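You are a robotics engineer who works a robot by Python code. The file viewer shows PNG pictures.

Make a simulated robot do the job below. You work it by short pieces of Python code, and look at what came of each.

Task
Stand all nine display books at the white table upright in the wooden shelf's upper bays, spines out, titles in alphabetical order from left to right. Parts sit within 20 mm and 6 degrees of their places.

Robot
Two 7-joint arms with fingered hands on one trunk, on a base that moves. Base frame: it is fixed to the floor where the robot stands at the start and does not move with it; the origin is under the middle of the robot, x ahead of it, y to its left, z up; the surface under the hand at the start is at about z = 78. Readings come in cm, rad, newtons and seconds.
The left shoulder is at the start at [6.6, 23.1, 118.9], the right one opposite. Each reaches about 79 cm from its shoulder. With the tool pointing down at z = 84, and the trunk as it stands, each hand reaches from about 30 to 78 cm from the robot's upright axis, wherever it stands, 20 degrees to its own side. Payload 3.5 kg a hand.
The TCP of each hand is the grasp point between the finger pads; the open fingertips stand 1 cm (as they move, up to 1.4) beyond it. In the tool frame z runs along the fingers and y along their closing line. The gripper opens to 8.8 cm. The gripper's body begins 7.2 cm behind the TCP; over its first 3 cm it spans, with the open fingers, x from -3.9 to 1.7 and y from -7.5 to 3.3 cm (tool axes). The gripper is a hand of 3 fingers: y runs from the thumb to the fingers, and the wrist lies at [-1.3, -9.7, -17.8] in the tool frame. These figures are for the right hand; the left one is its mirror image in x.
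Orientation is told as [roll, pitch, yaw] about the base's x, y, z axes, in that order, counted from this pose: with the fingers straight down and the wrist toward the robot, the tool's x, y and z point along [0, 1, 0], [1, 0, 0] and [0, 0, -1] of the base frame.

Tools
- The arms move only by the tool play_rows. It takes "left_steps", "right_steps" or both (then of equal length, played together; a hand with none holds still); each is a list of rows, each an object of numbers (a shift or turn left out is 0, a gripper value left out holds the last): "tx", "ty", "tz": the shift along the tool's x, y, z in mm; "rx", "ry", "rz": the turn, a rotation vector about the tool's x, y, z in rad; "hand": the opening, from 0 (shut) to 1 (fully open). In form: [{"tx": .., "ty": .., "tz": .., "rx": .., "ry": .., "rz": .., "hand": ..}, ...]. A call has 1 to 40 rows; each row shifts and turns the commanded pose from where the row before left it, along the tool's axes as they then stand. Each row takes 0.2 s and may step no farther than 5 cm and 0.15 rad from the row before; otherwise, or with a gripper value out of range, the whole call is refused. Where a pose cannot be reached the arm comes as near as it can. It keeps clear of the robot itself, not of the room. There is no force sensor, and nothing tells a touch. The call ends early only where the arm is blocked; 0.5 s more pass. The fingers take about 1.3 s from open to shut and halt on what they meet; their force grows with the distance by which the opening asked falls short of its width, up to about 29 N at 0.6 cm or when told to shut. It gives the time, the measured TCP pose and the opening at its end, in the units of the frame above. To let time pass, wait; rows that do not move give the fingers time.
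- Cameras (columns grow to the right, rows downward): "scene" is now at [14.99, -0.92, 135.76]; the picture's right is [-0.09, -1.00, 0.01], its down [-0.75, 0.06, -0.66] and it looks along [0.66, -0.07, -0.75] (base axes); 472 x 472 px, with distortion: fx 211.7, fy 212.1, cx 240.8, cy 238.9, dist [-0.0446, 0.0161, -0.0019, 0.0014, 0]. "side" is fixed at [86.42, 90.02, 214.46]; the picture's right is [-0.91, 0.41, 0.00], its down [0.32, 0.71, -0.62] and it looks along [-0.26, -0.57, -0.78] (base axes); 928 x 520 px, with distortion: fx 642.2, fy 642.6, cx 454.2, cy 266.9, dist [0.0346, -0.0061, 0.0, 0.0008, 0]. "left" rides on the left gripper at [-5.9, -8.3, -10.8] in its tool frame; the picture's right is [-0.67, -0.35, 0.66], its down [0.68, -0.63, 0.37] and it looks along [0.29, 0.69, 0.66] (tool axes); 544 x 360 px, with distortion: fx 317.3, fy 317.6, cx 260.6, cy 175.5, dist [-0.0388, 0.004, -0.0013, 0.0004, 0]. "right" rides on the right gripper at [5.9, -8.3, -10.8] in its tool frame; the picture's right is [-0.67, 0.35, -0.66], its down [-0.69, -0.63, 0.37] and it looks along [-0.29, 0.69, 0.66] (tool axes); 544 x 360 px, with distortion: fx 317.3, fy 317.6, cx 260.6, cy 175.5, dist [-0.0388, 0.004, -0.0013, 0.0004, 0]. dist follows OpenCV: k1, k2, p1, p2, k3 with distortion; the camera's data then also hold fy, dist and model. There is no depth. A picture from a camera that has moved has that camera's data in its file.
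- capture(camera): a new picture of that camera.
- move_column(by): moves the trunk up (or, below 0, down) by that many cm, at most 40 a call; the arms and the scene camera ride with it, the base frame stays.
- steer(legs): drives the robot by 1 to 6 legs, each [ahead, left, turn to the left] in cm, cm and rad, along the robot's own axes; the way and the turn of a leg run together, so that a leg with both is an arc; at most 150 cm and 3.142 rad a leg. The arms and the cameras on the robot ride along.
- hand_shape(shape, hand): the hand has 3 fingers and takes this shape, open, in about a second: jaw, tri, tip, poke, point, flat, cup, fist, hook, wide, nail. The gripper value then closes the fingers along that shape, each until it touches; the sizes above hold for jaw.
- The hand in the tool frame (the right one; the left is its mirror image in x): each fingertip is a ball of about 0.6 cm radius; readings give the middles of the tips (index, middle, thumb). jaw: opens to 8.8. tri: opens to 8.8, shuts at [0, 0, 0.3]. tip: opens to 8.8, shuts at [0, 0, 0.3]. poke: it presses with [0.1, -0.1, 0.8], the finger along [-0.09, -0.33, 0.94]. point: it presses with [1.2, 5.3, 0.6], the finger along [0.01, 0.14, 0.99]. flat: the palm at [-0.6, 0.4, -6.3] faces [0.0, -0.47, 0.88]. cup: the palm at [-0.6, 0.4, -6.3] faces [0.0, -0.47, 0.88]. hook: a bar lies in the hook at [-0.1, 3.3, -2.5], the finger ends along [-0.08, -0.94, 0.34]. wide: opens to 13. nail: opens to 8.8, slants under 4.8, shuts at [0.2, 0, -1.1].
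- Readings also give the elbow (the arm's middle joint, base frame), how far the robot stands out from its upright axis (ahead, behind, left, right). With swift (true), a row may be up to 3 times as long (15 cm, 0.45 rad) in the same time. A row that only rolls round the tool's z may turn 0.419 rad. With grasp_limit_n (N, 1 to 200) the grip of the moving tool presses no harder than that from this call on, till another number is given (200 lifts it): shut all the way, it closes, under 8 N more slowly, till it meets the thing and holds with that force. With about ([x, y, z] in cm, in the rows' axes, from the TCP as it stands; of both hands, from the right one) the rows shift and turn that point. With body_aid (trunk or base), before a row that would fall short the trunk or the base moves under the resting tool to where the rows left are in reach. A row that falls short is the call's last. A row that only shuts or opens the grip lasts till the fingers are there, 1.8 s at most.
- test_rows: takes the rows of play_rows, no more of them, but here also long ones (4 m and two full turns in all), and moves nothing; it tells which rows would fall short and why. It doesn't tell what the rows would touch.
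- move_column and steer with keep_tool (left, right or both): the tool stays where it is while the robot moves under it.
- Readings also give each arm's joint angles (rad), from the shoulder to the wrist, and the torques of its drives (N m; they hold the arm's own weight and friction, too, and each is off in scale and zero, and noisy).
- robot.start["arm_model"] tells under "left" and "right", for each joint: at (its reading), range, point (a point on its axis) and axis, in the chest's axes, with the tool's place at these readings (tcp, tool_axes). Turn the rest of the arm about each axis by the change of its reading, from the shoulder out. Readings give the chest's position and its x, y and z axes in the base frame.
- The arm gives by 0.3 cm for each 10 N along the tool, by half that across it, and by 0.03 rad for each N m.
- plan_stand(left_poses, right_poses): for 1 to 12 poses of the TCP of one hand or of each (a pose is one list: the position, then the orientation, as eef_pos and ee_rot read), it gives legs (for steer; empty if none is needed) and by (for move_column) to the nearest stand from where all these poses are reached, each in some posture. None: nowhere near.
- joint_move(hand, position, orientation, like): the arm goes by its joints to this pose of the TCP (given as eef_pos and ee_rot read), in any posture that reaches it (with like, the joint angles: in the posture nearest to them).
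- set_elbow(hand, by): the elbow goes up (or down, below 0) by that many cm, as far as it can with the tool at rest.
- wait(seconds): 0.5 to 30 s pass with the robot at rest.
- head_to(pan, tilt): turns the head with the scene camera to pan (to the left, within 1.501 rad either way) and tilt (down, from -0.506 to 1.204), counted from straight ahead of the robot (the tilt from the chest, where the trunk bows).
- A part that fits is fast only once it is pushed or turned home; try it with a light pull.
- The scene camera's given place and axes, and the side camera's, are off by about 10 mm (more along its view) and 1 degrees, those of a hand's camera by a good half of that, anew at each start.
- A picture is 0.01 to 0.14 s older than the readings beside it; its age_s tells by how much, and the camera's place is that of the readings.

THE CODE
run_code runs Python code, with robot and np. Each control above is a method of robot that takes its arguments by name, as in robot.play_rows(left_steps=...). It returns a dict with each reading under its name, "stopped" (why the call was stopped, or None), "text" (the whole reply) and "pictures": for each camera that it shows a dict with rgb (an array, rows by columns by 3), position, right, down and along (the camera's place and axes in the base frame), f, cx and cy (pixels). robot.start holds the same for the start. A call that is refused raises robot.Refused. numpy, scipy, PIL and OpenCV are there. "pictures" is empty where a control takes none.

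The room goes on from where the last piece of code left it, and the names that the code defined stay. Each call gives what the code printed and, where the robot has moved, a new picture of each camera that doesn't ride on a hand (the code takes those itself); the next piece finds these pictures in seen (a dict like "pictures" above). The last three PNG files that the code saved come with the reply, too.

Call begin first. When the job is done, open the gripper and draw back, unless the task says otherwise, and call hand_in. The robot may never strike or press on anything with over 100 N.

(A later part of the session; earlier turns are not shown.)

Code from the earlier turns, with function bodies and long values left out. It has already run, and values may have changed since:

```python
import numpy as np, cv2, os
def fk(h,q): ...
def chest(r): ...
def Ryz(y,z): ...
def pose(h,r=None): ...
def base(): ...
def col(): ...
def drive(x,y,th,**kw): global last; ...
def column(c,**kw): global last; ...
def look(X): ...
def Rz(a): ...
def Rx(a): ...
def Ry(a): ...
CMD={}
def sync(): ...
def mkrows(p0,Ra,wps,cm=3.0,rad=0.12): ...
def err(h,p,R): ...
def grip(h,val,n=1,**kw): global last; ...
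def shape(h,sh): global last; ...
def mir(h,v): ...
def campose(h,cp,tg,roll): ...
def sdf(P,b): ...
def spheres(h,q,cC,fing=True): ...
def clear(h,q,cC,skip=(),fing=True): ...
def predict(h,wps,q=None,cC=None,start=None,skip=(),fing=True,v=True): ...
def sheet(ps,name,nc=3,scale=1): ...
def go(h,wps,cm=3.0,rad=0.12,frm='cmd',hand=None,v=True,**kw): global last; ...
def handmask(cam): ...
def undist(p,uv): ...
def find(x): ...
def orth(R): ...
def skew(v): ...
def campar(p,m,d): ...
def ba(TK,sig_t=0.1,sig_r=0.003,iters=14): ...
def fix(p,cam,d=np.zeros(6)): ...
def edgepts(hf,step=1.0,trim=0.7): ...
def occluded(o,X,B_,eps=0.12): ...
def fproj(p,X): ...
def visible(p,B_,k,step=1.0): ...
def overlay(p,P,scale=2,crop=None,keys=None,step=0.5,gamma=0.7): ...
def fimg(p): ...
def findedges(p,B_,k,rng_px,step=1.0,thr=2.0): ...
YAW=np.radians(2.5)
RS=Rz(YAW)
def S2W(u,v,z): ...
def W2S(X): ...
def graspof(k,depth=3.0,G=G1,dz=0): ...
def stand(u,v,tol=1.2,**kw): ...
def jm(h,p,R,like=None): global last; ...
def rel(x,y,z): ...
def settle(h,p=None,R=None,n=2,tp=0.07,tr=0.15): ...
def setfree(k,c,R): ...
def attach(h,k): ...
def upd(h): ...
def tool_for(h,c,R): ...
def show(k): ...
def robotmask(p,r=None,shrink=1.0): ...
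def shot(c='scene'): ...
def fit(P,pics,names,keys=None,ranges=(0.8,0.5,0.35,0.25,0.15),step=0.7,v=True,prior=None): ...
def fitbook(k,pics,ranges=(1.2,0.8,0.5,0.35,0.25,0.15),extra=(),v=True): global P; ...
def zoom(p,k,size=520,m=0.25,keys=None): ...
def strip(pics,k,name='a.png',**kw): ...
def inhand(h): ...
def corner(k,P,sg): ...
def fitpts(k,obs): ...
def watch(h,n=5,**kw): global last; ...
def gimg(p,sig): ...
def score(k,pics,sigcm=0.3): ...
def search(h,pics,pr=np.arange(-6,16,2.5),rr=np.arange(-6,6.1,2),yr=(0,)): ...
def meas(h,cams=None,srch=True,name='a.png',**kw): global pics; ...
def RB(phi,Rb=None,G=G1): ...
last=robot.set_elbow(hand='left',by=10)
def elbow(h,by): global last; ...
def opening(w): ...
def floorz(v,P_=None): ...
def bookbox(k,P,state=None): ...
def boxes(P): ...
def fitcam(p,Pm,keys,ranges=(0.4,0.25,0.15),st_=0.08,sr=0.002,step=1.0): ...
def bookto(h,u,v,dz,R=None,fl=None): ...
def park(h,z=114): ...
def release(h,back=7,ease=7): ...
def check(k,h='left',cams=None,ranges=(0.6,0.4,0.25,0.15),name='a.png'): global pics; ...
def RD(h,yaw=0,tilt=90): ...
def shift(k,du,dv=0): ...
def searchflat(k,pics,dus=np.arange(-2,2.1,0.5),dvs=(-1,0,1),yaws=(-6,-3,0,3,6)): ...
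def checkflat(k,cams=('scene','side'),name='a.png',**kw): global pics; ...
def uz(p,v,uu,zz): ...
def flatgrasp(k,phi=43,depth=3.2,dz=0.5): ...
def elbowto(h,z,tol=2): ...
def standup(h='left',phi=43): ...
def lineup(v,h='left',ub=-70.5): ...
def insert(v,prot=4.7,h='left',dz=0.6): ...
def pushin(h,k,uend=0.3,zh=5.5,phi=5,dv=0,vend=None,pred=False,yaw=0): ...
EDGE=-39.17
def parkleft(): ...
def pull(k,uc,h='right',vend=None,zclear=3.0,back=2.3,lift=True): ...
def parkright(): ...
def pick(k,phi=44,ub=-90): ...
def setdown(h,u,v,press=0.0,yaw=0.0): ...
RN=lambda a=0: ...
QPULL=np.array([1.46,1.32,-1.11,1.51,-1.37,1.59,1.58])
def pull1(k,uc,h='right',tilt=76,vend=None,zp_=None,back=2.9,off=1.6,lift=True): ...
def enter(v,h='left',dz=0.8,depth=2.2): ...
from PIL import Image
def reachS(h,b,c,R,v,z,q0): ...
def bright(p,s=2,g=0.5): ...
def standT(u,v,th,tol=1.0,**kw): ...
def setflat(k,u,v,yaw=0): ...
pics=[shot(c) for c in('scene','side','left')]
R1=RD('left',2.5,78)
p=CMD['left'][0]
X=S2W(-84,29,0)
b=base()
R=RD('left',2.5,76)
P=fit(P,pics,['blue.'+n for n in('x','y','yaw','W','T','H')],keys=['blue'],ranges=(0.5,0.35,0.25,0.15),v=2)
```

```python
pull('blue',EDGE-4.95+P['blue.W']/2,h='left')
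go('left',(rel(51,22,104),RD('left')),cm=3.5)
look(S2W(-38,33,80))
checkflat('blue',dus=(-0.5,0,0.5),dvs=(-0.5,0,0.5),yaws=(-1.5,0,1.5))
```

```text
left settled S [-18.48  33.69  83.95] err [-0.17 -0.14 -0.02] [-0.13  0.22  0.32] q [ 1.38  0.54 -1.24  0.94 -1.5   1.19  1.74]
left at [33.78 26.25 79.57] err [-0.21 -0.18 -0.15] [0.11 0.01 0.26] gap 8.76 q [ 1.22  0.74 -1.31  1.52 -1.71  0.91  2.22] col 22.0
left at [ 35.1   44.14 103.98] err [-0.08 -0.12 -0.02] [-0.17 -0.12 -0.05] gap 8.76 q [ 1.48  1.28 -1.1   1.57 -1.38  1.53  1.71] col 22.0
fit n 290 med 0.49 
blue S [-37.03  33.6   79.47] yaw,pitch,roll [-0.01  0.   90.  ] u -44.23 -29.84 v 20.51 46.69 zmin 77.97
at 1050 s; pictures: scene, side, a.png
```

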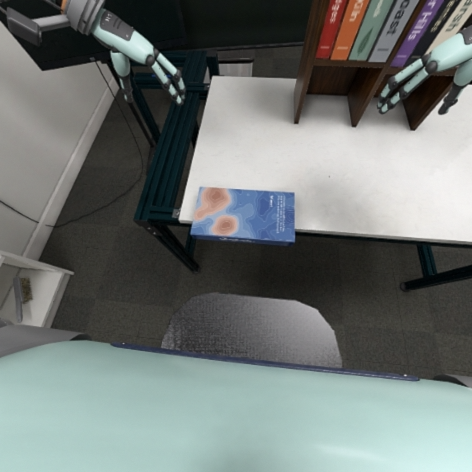

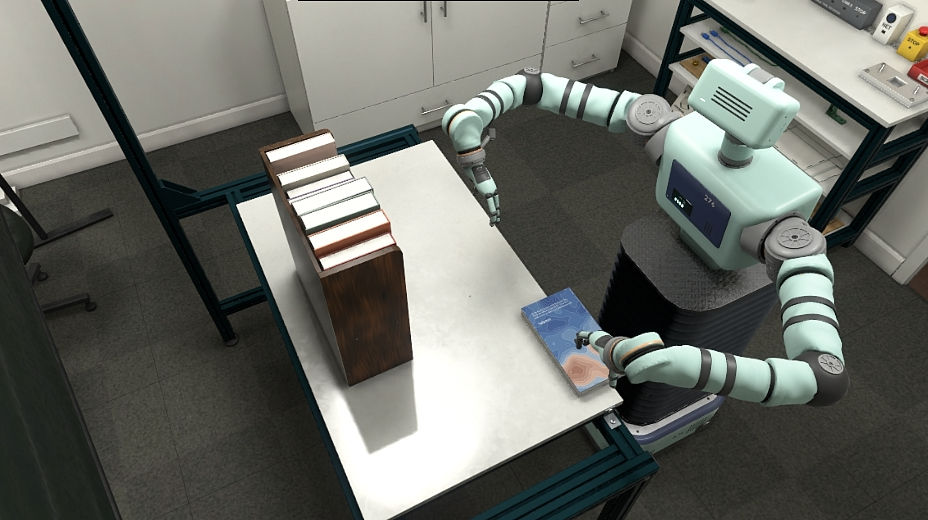

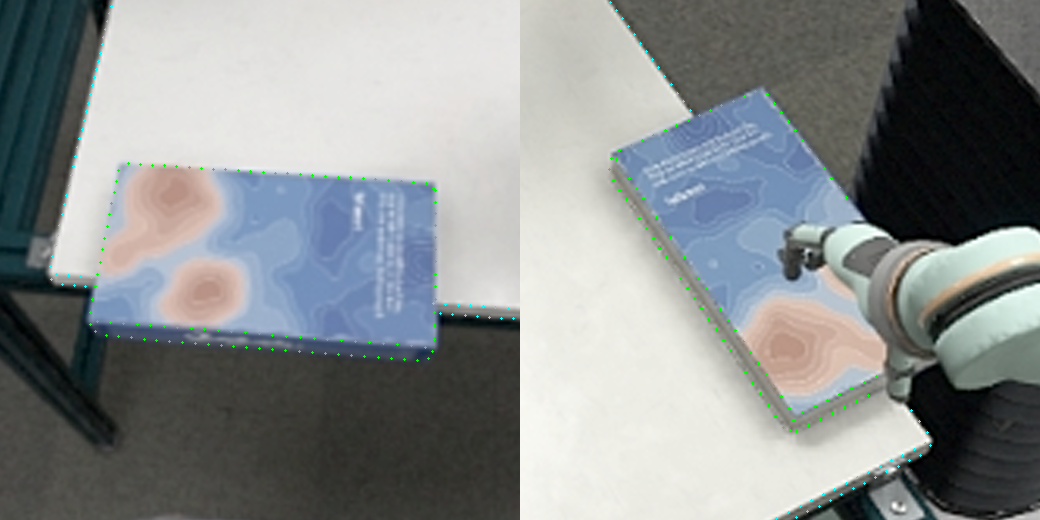

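```python
stand(-90,33.6)
go('left',(rel(51,24,112),RD('left',0,75)),cm=3,v=False)
jm('left',rel(53,23,112),Rz(0.05)@RB(20),like=[1.49,1.61,-1.75,2.29,-0.95,-1.01,1.19])
print(last['left_elbow'])
assert np.abs(np.array(last['left_joint angles'])-[1.49,1.61,-1.75,2.29,-0.95,-1.01,1.19]).max()<0.5
pick('blue',45)
```

```text
stand [-90.49  33.36] 0.049
Traceback (most recent call last):
  File "code119", line 3, in <module>
    jm('left',rel(53,23,112),Rz(0.05)@RB(20),like=[1.49,1.61,-1.75,2.29,-0.95,-1.01,1.19])
    ~~^^^^^^^^^^^^^^^^^^^^^^^^^^^^^^^^^^^^^^^^^^^^^^^^^^^^^^^^^^^^^^^^^^^^^^^^^^^^^^^^^^^^
  File "code22", line 10, in jm
    last=robot.joint_move(hand=h,position=[float(x) for x in p],orientation=[float(x) for x in R2rpy(R)],**kw)
Refused: it found no way there; nothing moved
at 1055 s; pictures: scene, side
```

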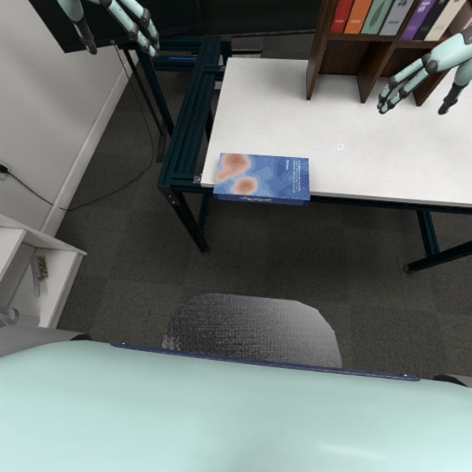

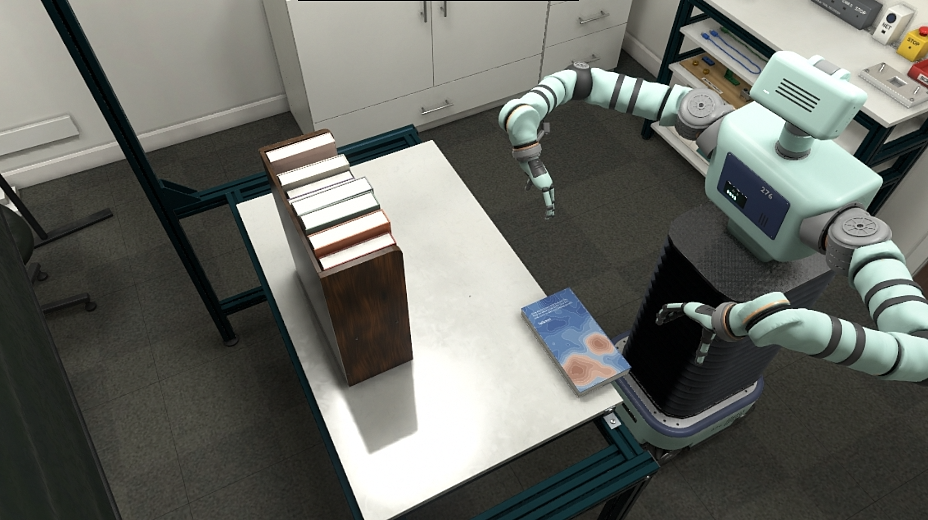

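```python
q0=np.array(last['left_joint angles']);q1=np.array([1.49,1.61,-1.75,2.29,-0.95,-1.01,1.19]);c_,C_=chest(last)
W=[]
for t in (0.25,0.5,0.75,1.0):
    q=q0+(q1-q0)*t;p,R,_,_=fk('left',q);W.append((C_@p+c_,C_@R,q));print(t,W2S(W[-1][0]),q,clear('left',q,(c_,C_)))
for p,R,q in W:
    assert p[2]>103
for p,R,q in W:
    jm('left',p,R,like=q)
parkleft()
```

```text
0.25 [-35.19  55.07 108.77] [ 1.53  1.47 -1.18  1.84 -1.28  0.85  1.58] (29.5, 'fing', 'table')
0.5 [-33.34  53.37 107.85] [ 1.51  1.52 -1.37  1.99 -1.17  0.23  1.45] (27.2, 'cam', 'table')
0.75 [-34.42  53.72 108.94] [ 1.5   1.56 -1.56  2.14 -1.06 -0.39  1.32] (23.5, 'cam', 'table')
1.0 [-38.26  56.72 111.28] [ 1.49  1.61 -1.75  2.29 -0.95 -1.01  1.19] (22.5, 'cam', 'table')
jm left err [-0.01  0.04 -0.11] [-0.08  0.09 -0.  ] q [ 1.46  1.47 -1.1   1.85 -1.32  0.87  1.59] el [-7.66, 73.6, 120.91]
jm left err [-0.07  0.08  0.04] [0.1  0.07 0.08] q [ 1.49  1.53 -1.33  2.   -1.21  0.25  1.48] el [-8.86, 74.52, 121.03]
jm left err [-0.08  0.01  0.02] [-0.09  0.22  0.09] q [ 1.4   1.57 -1.44  2.15 -1.02 -0.35  1.25] el [-10.65, 75.27, 120.24]
jm left err [-0.11  0.04 -0.06] [ 0.23  0.01 -0.03] q [ 1.33  1.61 -1.59  2.29 -0.97 -0.97  1.16] el [-11.91, 75.67, 120.08]
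left parked [ 1.31  1.63 -1.51  2.29 -0.98 -0.91  1.16]
at 1064 s; pictures: scene, side
```

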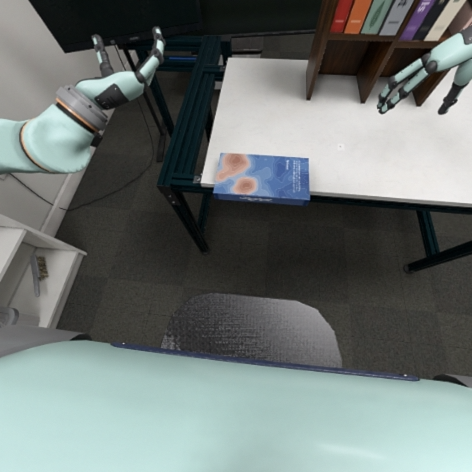

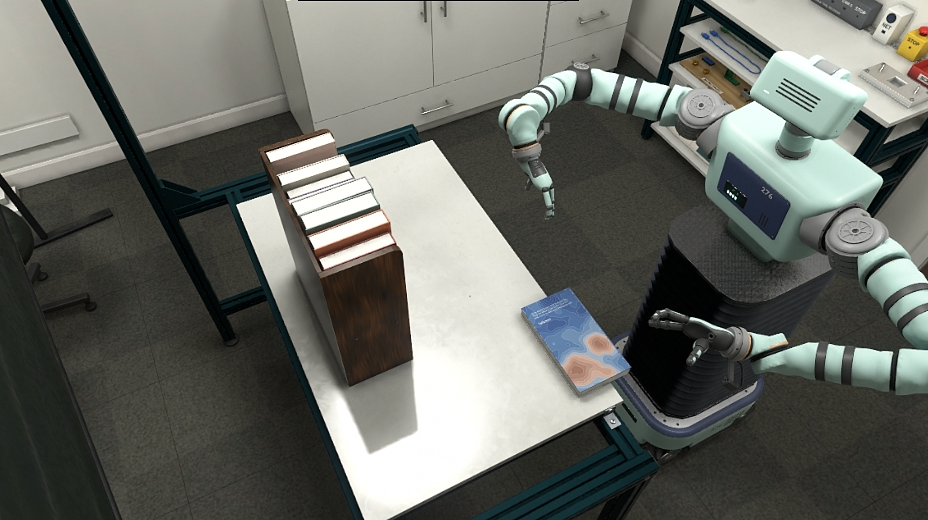

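```python
pick('blue',45)
```

```text
stand [-89.76  33.77] 0.046
depth 3.2
left settled S [-47.54  32.93  79.42] err [-0.01 -0.17 -0.05] [-0.1  0.   0.2] q [ 1.47  0.6  -2.11  2.05  0.03 -1.13 -0.82]
fit n 381 med 0.44 
blue S [-37.1   33.57  79.47] yaw,pitch,roll [ 0.2  0.  90. ] u -44.33 -29.86 v 20.46 46.68 zmin 77.97
left settled S [-41.23  33.13  79.45] err [-0.15  0.07  0.13] [-0.12  0.11  0.22] q [ 1.54  0.59 -2.11  1.86 -0.04 -0.89 -0.81]
left gap 2.64 [-0.61  1.91  0.42  0.99  1.8   0.28  0.   -2.12  0.18] None
1080.2 2.55 [-0.55  1.75  0.26  0.99  1.8   0.28 -0.04 -2.13  0.36] [-0.46 -0.28 -0.05]
1080.5 2.53 [-0.55  1.75  0.26  0.99  1.8   0.28 -0.04 -2.13  0.36] [-0.5  -0.26 -0.03]
left at [21.52 25.14 81.52] err [-0.08  0.01  0.2 ] [-0.09  0.04  0.1 ] gap 2.4 q [ 1.59  0.62 -2.11  1.92  0.01 -0.9  -0.82] col 22.0
1082.2 2.4 [-0.46  1.72  0.38  0.9   1.67  0.31 -0.21 -2.1   0.3 ] [-0.61 -0.5  -0.13]
fit n 298 med 0.49 
blue S [-37.09  33.69  81.36] yaw,pitch,roll [ 0.47  4.41 87.89] u -44.52 -29.66 v 20.5 46.88 zmin 78.83
 in hand: centre [-3.31  0.15  2.46] rot(book axes) deg [-3.69 45.1  -3.35] gap 2.4 [-0.46  1.72  0.38  0.9   1.67  0.31 -0.21 -2.1   0.3 ]
at 1082 s; pictures: scene, side, b.png, a.png
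```

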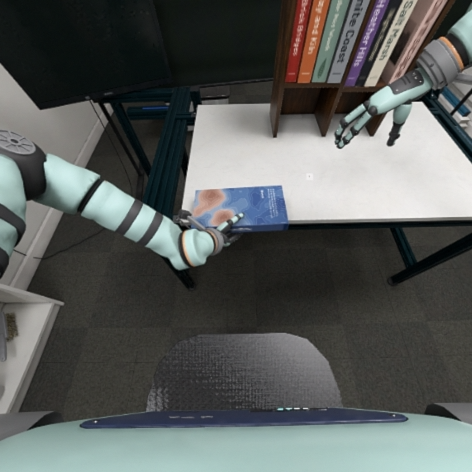

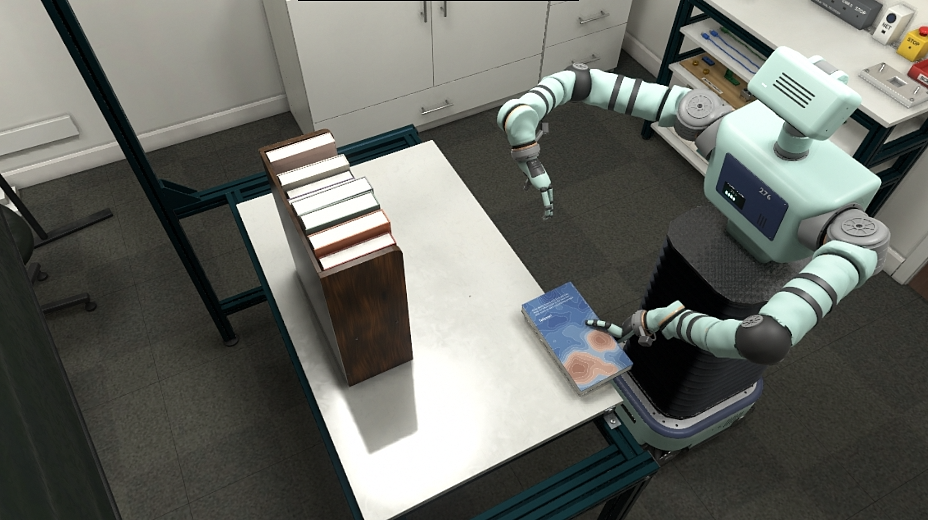

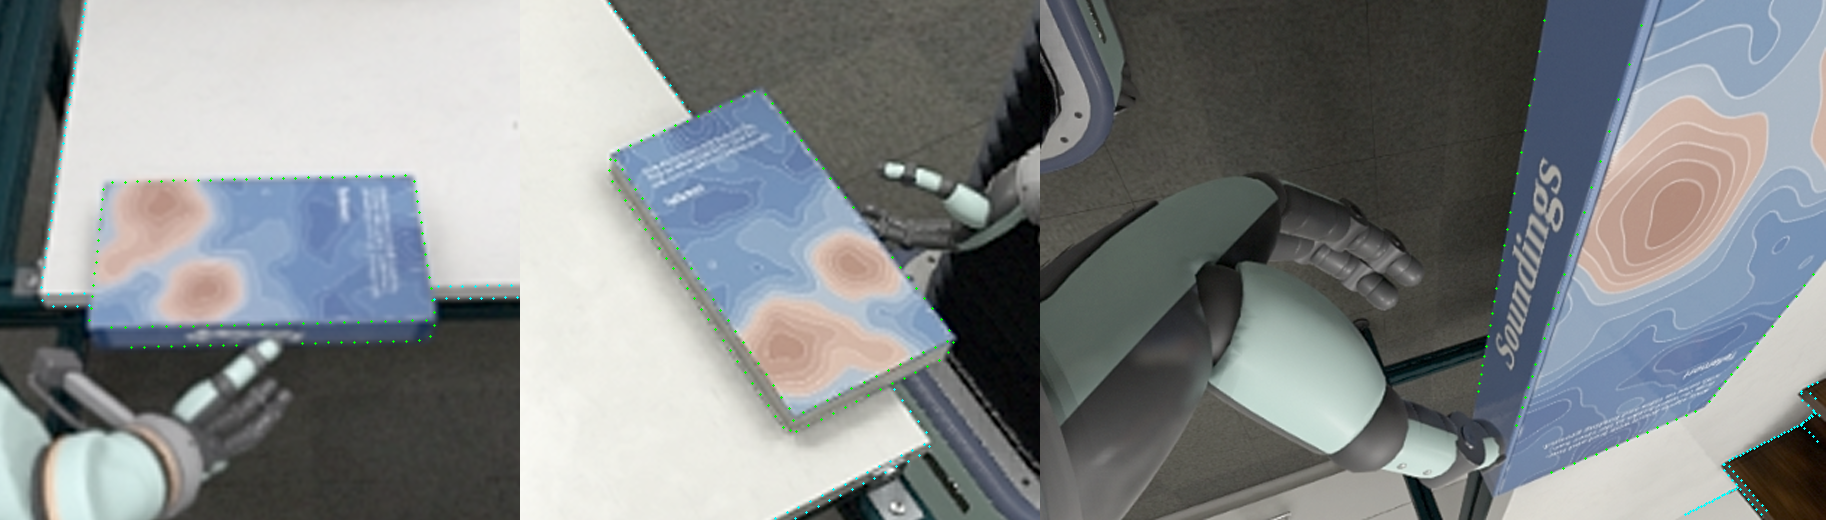

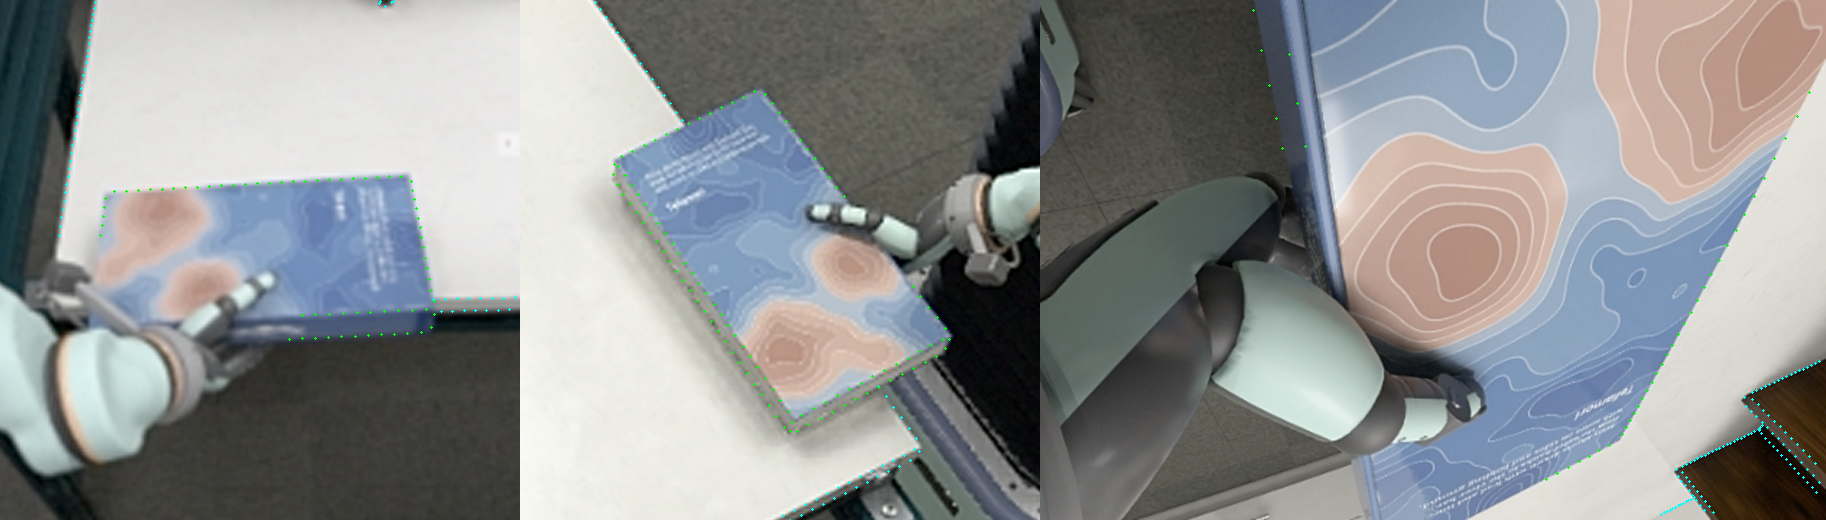

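```python
standup(phi=45)
look(pose('left')[0])
meas('left',pr=np.arange(0,9,2),rr=(-2,0,2,4),yr=(0,2,4))
```

```text
left at [25.4  25.52 99.05] err [-0.2   0.22  0.05] [-0.02  0.01  0.13] gap 2.47 q [ 1.24  0.92 -1.5   1.99 -0.8  -0.59 -0.24] col 22.0
elbow [5.24, 62.92, 114.15] [ 1.54  0.9  -1.86  1.99 -0.79 -0.87  0.08] None
left at [ 30.55  25.81 110.  ] err [-0.04  0.29  0.  ] [-0.13  0.23  0.3 ] gap 2.48 q [ 1.31  0.73 -1.44  1.74 -1.05 -1.17  0.76] col 22.0
elbow [7.19, 58.43, 112.91] [ 1.54  0.72 -1.74  1.74 -0.81 -1.45  0.93] None
fit n 257 med 0.61 
blue S [-28.09  33.53 109.12] yaw,pitch,roll [ 0.24  4.49 -1.54] u -36.29 -19.89 v 31.64 35.41 zmin 95.47
 in hand: centre [-3.46 -0.15  2.25] rot(book axes) deg [-1.54 49.41  0.58] gap 2.4 [-0.48  1.69  0.39  1.01  1.7   0.42  0.05 -2.18  0.23]
at 1096 s; pictures: scene, side, a.png
```

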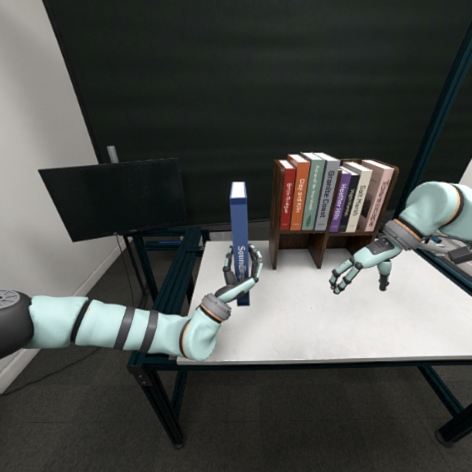

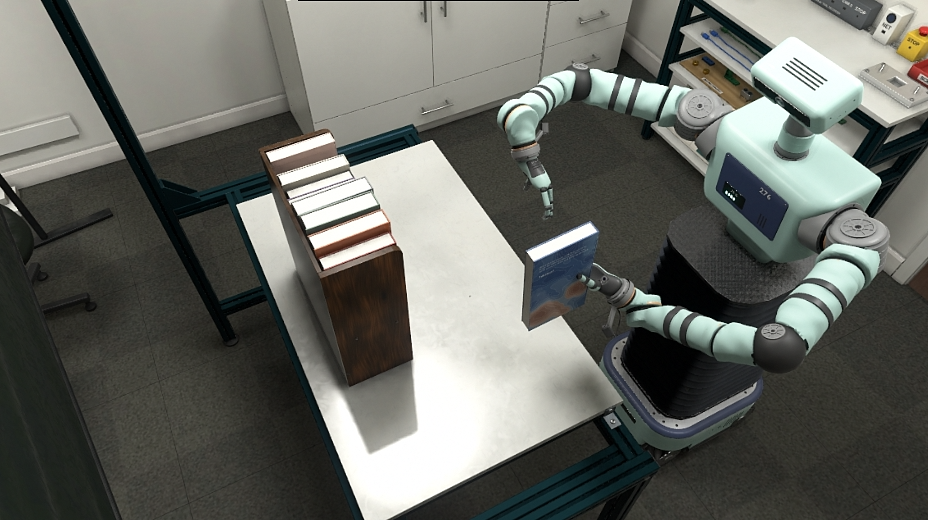

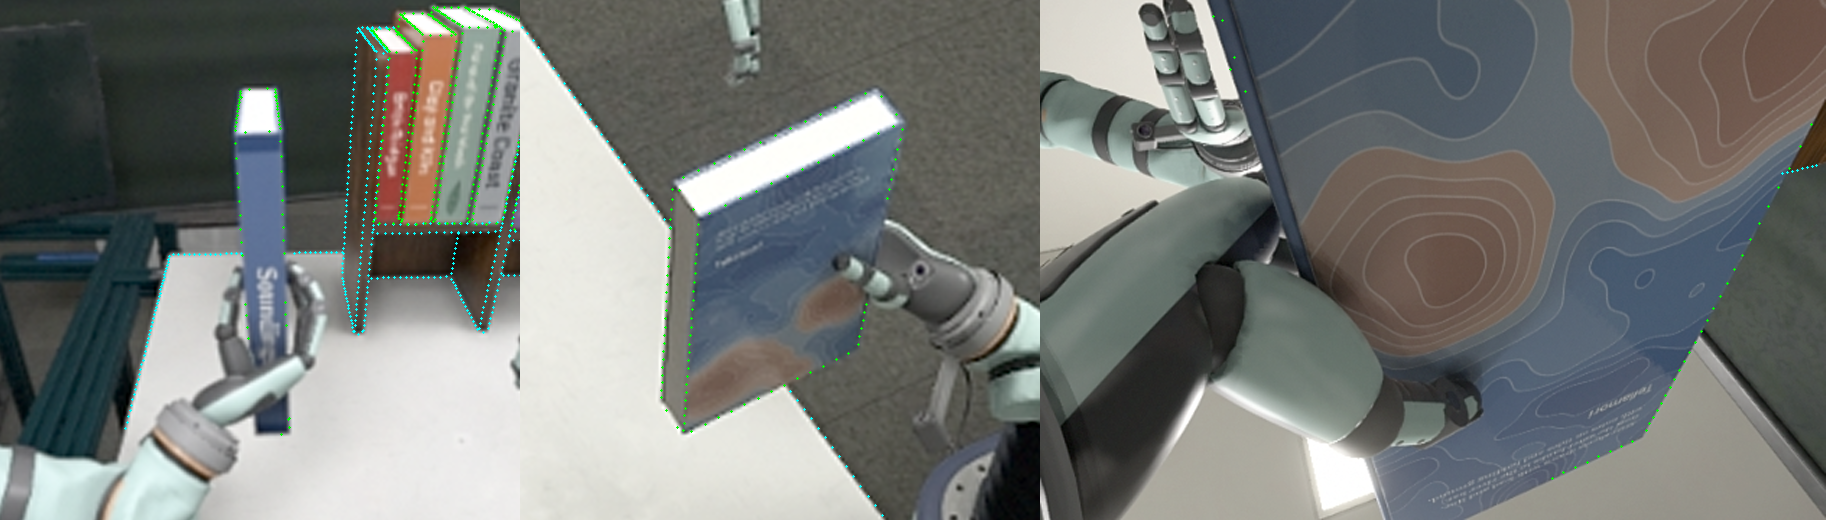

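```python
lineup(-13.0)
for k,sg in(('cream',-1),('pink',1)):
    Q=fit(P,pics[:2],[k+'.x',k+'.y',k+'.yaw'],keys=[k],ranges=(0.4,0.25,0.15),v=2)
    c,R_,hf=bookbox(k,Q);print(k,'face front/back',[W2S(c+R_@(hf*np.array([d,sg,0])))[:2].round(2) for d in(-1,1)])
a=pics[0]['rgb'];u0,v0=fproj(pics[0],S2W(0,-13,110)[None])[0].astype(int)
Image.fromarray(a[v0-70:v0+70,u0-50:u0+50]).resize((800,1120),Image.BICUBIC).save('b.png')
```

```text
stand [-70.11 -14.28] 0.049
blue S [-12.88 -12.25 110.92] yaw,pitch,roll [ 0.53  0.25 -0.27] u -20.15 -5.62 v -13.88 -10.63 zmin 97.8
left settled S [-13.06 -13.42 110.54] err [ 0.04 -0.24  0.12] [0.24 0.14 0.07] q [ 1.53  0.75 -1.75  1.72 -0.9  -1.45  0.93]
fit n 262 med 0.76 
blue S [ -8.8  -13.22 109.79] yaw,pitch,roll [-0.24  0.48 -0.5 ] u -16.11 -1.5 v -14.87 -11.58 zmin 96.64
 in hand: centre [-3.71 -0.13  2.21] rot(book axes) deg [-2.37 49.75  0.61] gap 2.43 [-0.48  1.69  0.39  0.86  1.65  0.34 -0.11 -2.17  0.09]
fit n 141 med 0.48 cream.x=72.20(±0.03) cream.y=-15.05(±0.02) cream.yaw=1.62(±0.17)
cream face front/back [array([  0.14, -10.94]), array([ 15.23, -11.17])]
fit n 196 med 0.37 pink.x=72.77(±0.03) pink.y=-22.53(±0.01) pink.yaw=3.14(±0.12)
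pink face front/back [array([  0.56, -15.16]), array([ 15.31, -14.99])]
at 1107 s; pictures: scene, side, a.png, b.png
```

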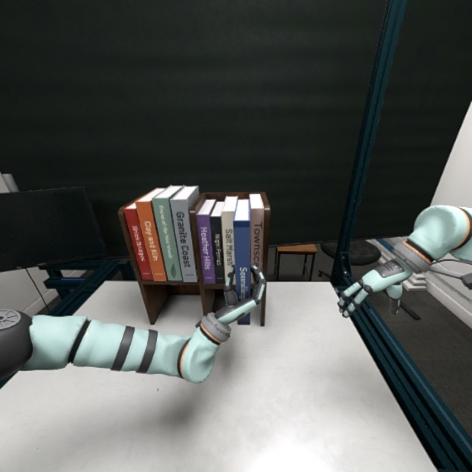

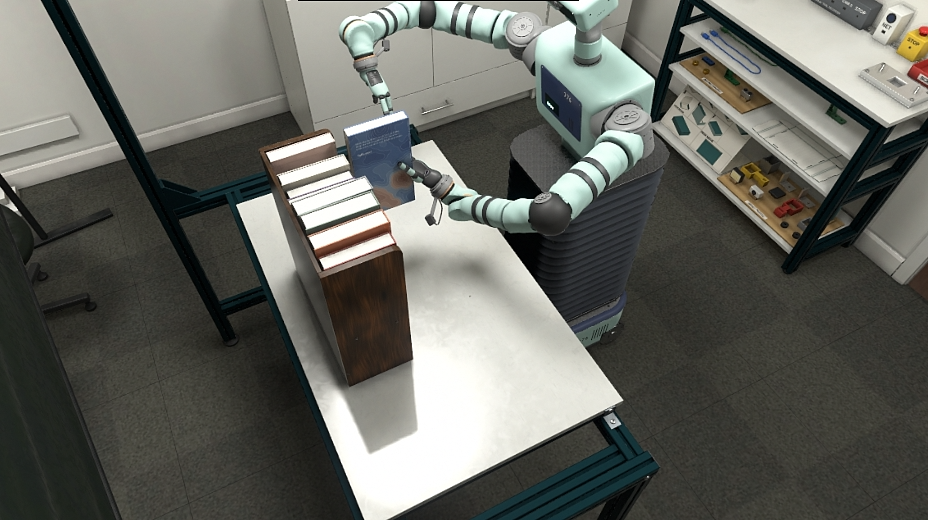

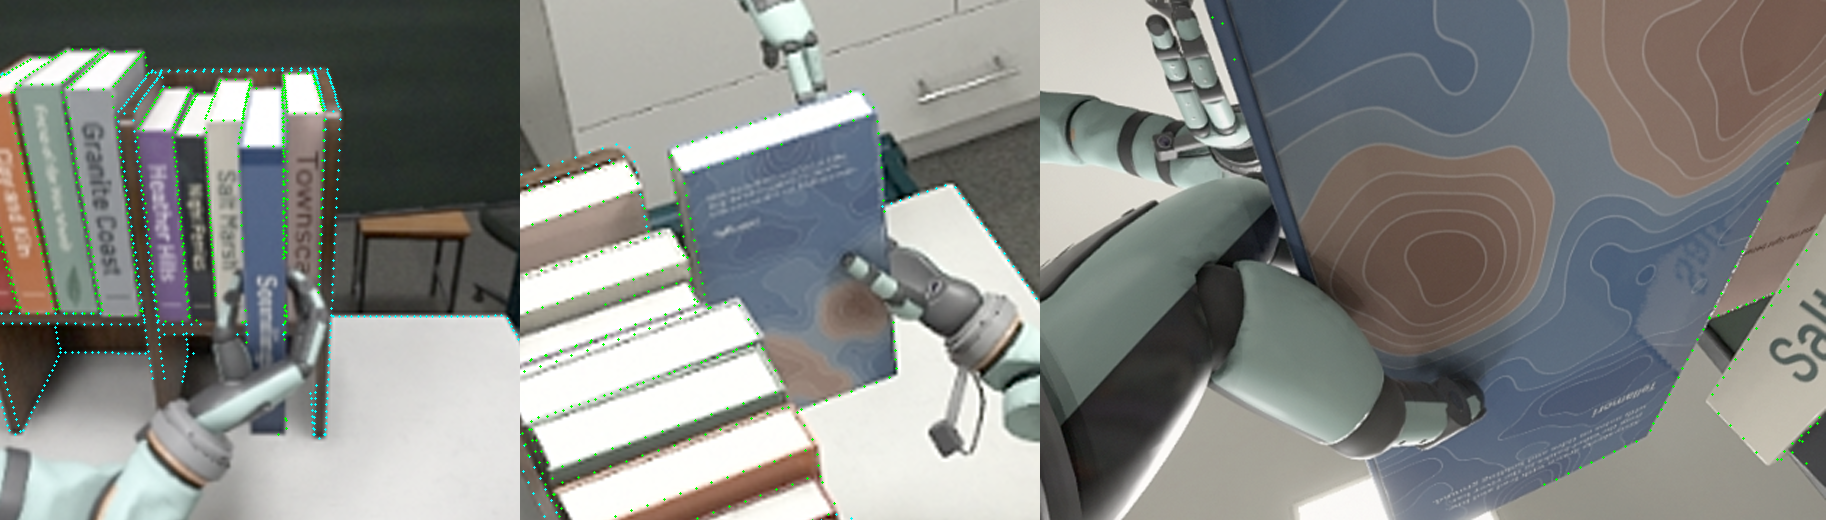

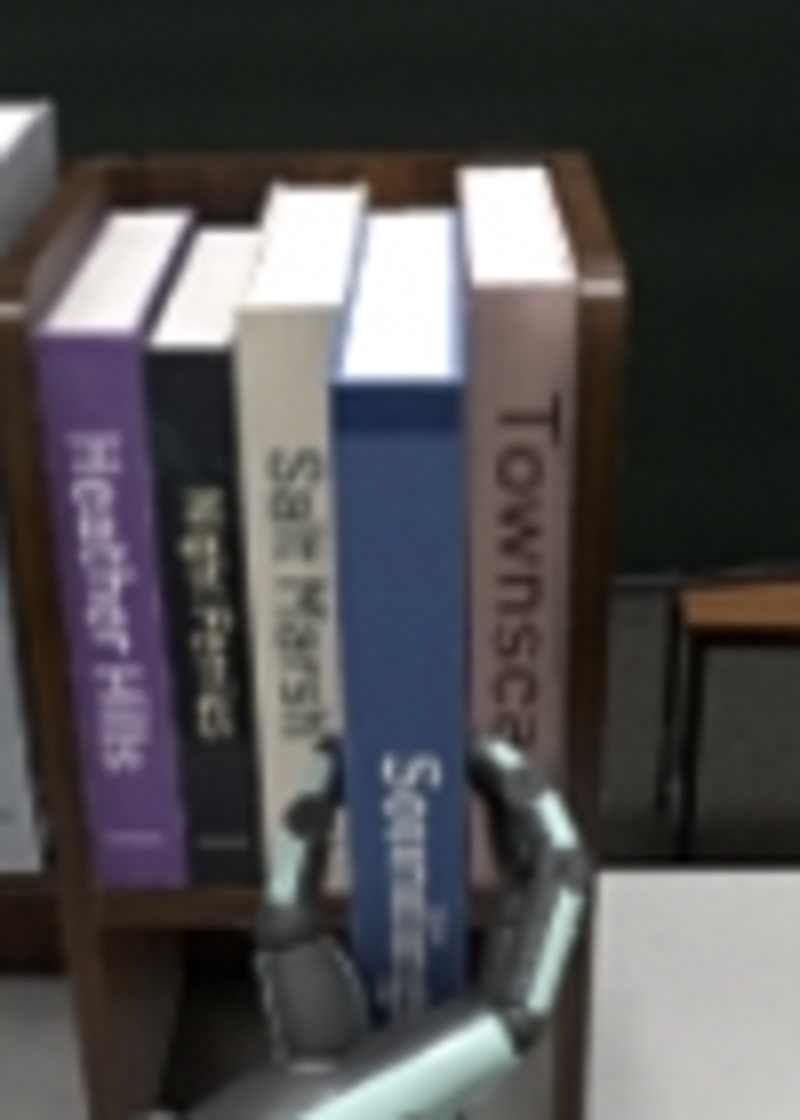

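```python
enter(-13.02,depth=2.5)
```

```text
left settled S [-12.55 -13.19 110.4 ] err [-0.1   0.01  0.01] [ 0.19 -0.03  0.2 ] q [ 1.54  0.75 -1.77  1.71 -0.9  -1.45  0.94]
fit n 242 med 0.66 
blue S [ -8.49 -13.08 109.65] yaw,pitch,roll [-0.37  0.17  0.11] u -15.73 -1.25 v -14.66 -11.51 zmin 96.54
 in hand: centre [-3.59 -0.03  2.05] rot(book axes) deg [-2.69 49.94  0.1 ] gap 2.47 [-0.48  1.69  0.39  0.86  1.65  0.34 -0.11 -2.17  0.09]
far edge offsets [-0.08 -0.14]
left at [ 55.6  -19.71 110.45] err [-0.12 -0.02  0.06] [0.07 0.03 0.15] gap 2.58 q [ 1.54  0.7  -1.76  1.54 -0.95 -1.4   1.04] col 22.1
fit n 235 med 0.81 
blue S [ -5.05 -13.3  109.47] yaw,pitch,roll [-2.37  0.23  0.27] u -12.34 2.25 v -15.16 -11.43 zmin 96.35
 in hand: centre [-3.7   0.16  1.86] rot(book axes) deg [-3.27 49.89 -1.85] gap 2.58 [-0.52  1.66  0.31  0.86  1.65  0.34 -0.11 -2.17  0.09]
at 1115 s; pictures: scene, side, a.png
```

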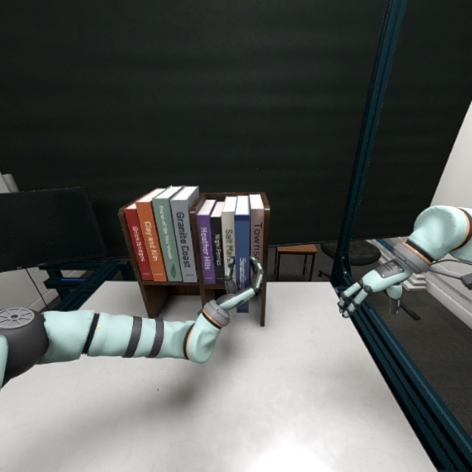

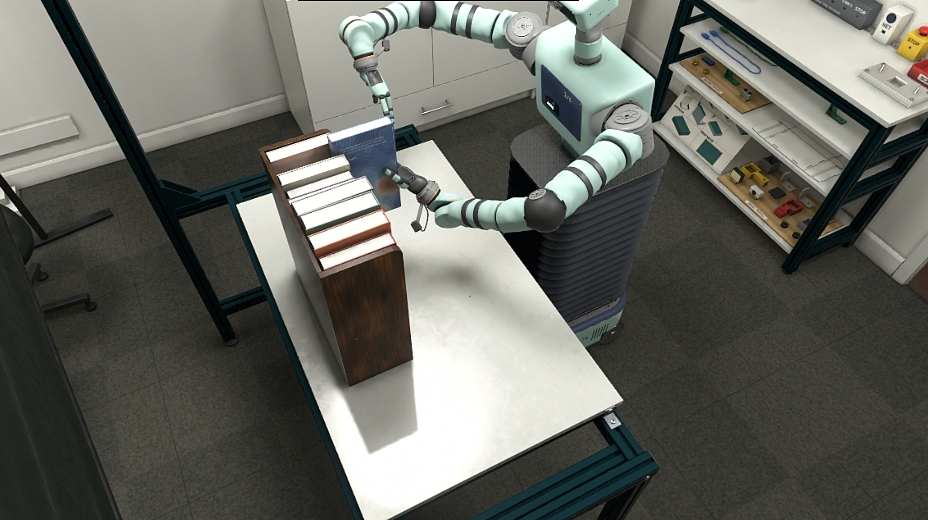

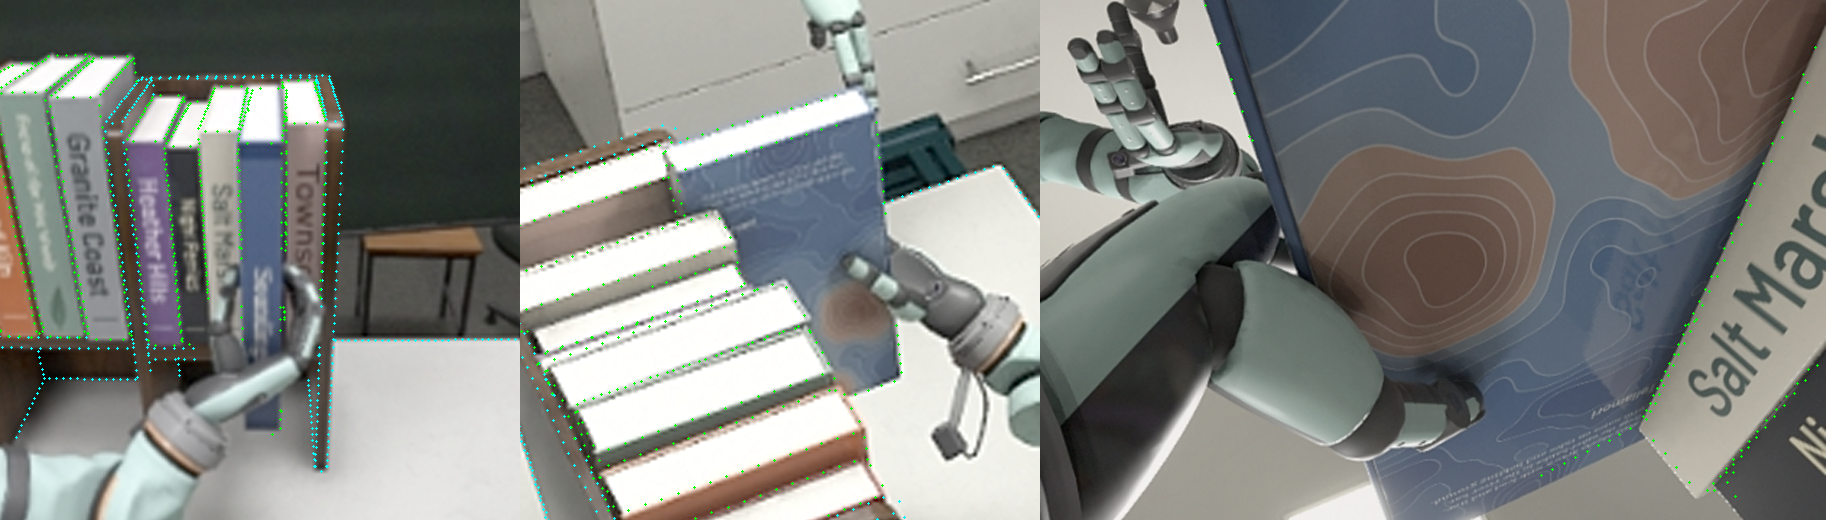

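```python
c=S2W(-5.0,-13.1,109.66);P.update({'blue.x':c[0],'blue.y':c[1],'blue.z':c[2],'blue.yaw':YAW+np.radians(-0.4),'blue.pitch':np.radians(0.2),'blue.roll':np.radians(0.0)})
show('blue');inhand('left');strip(pics,'blue','b.png')
ref=pics[2]['rgb'].copy()
CMD['left']=pose('left');u=P['blue.W']/2-4.7
go('left',bookto('left',-2,-13.0,0.7),cm=0.6)
go('left',bookto('left',u,-13.0,0.6),cm=0.6)
upd('left');show('blue');pics=[shot(c) for c in('scene','side','left')];strip(pics,'blue','a.png')
g=lambda a:cv2.cvtColor(a,cv2.COLOR_RGB2GRAY).astype(np.float32)[100:240,230:370]
print('shift in hand px',cv2.phaseCorrelate(g(ref),g(pics[2]['rgb'])))
```

```text
blue S [ -5.   -13.1  109.66] yaw,pitch,roll [-0.4  0.2  0. ] u -12.25 2.25 v -14.65 -11.55 zmin 96.55
 in hand: centre [-3.62 -0.05  2.03] rot(book axes) deg [-2.68 49.91  0.12] gap 2.58 [-0.52  1.66  0.31  0.86  1.65  0.34 -0.11 -2.17  0.09]
left at [ 58.67 -19.5  110.38] err [0.08 0.01 0.02] [0.15 0.44 0.01] gap 2.57 q [ 1.56  0.65 -1.76  1.39 -0.97 -1.38  1.13] col 22.1
left at [ 62.98 -19.1  110.1 ] err [-0.1   0.21 -0.16] [0.15 0.44 0.01] gap 2.57 q [ 1.55  0.55 -1.76  1.13 -1.05 -1.33  1.3 ] col 22.1
blue S [  2.4  -12.78 109.29] yaw,pitch,roll [0.01 0.43 0.17] u -4.9 9.69 v -14.32 -11.24 zmin 96.15
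shift in hand px ((0.26753458447474543, -1.0472757341571395), 0.2394400601401741)
at 1121 s; pictures: scene, side, b.png, a.png
```

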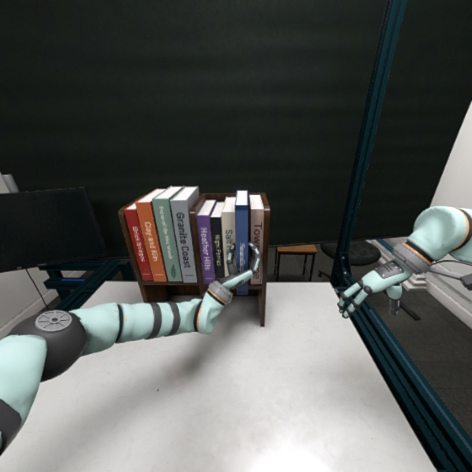

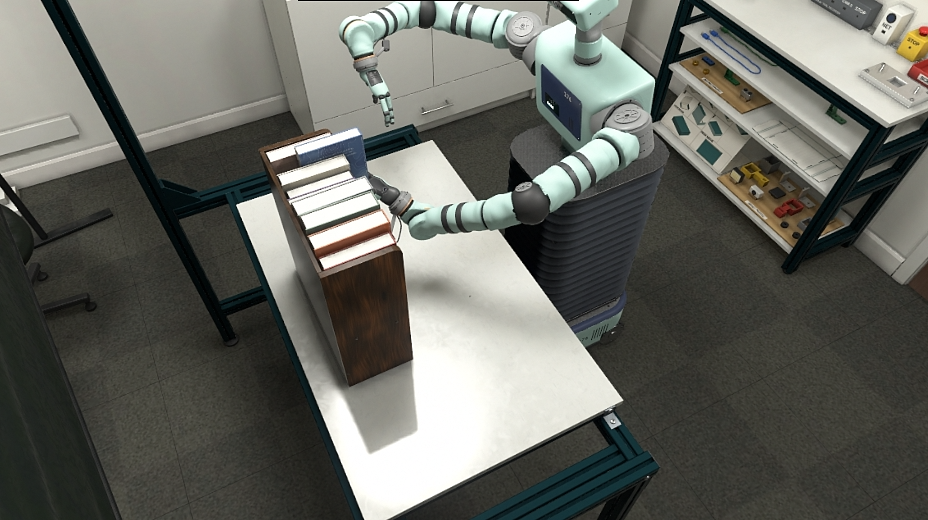

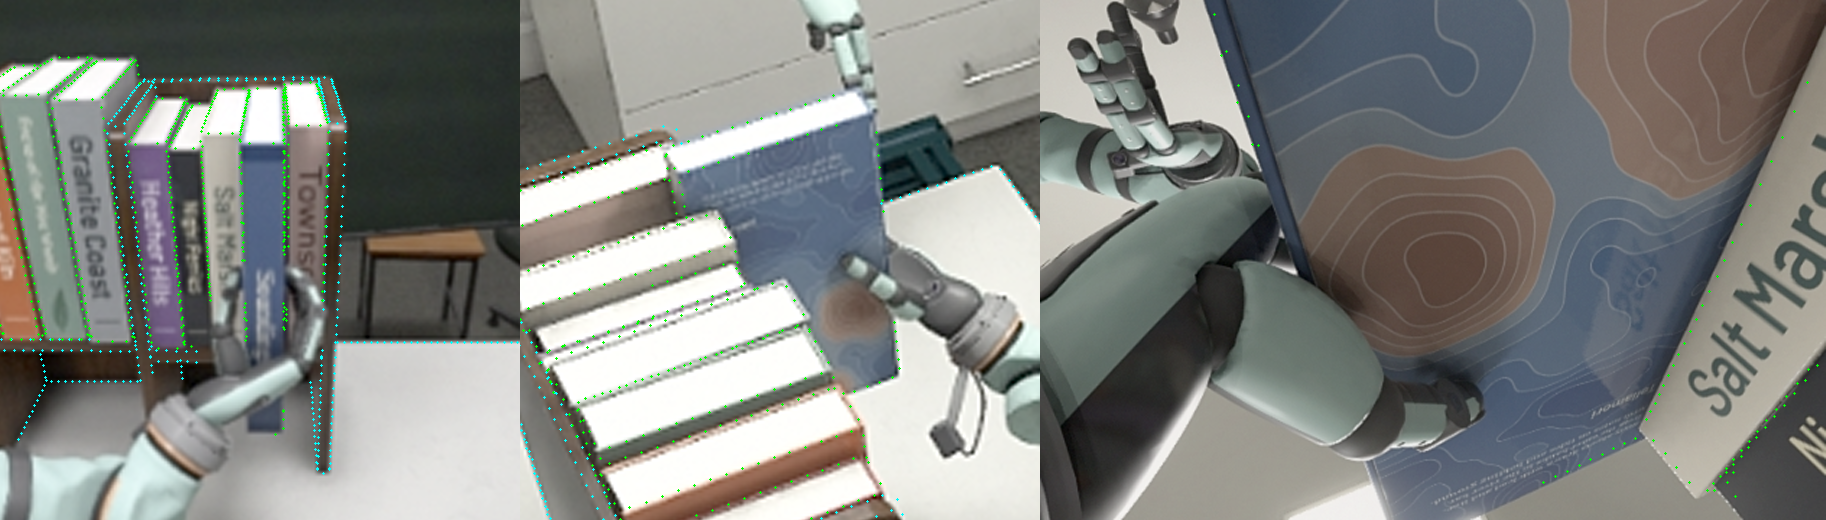

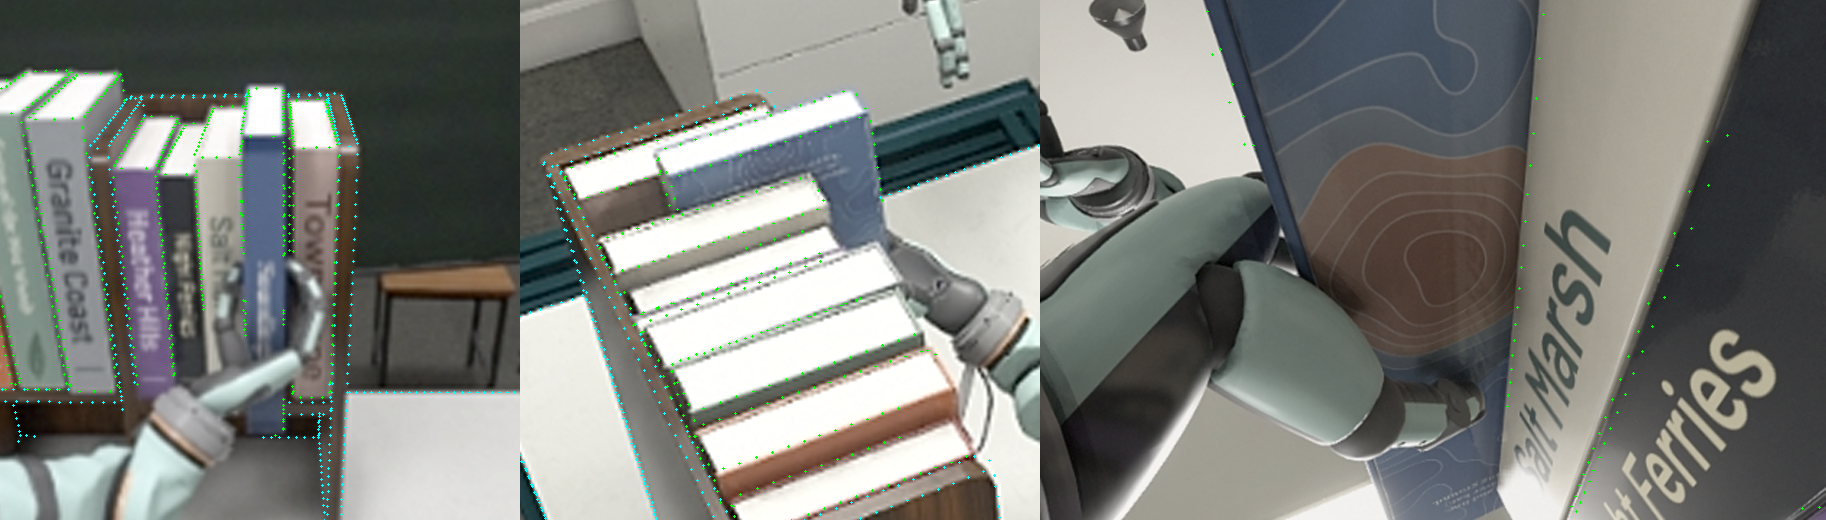

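```python
setdown('left',u,-12.9,0,0.3)
release('left')
check('blue',name='b.png')
```

```text
left settled S [ -1.61 -13.05 110.1 ] err [-0.03  0.02  0.09] [0.12 0.04 0.09] q [ 1.55  0.55 -1.76  1.11 -1.05 -1.33  1.3 ]
blue S [  2.6  -13.05 108.94] yaw,pitch,roll [0.39 0.03 0.12] u -4.61 9.81 v -14.63 -11.48 zmin 95.85
left gap 4.7 [-0.45  2.95  0.31  0.85  2.88  0.29  0.   -3.14  0.34] None
left at [ 56.03 -19.59 109.77] err [-0.05 -0.05  0.21] [ 0.38 -0.02  0.05] gap 4.72 q [ 1.57  0.73 -1.76  1.61 -0.85 -1.33  1.  ] col 22.1
fit n 277 med 0.44 
blue S [  2.55 -12.95 108.88] yaw,pitch,roll [-0.64  0.    0.  ] u -4.66 9.76 v -14.53 -11.36 zmin 95.8
at 1131 s; pictures: scene, side, b.png
```

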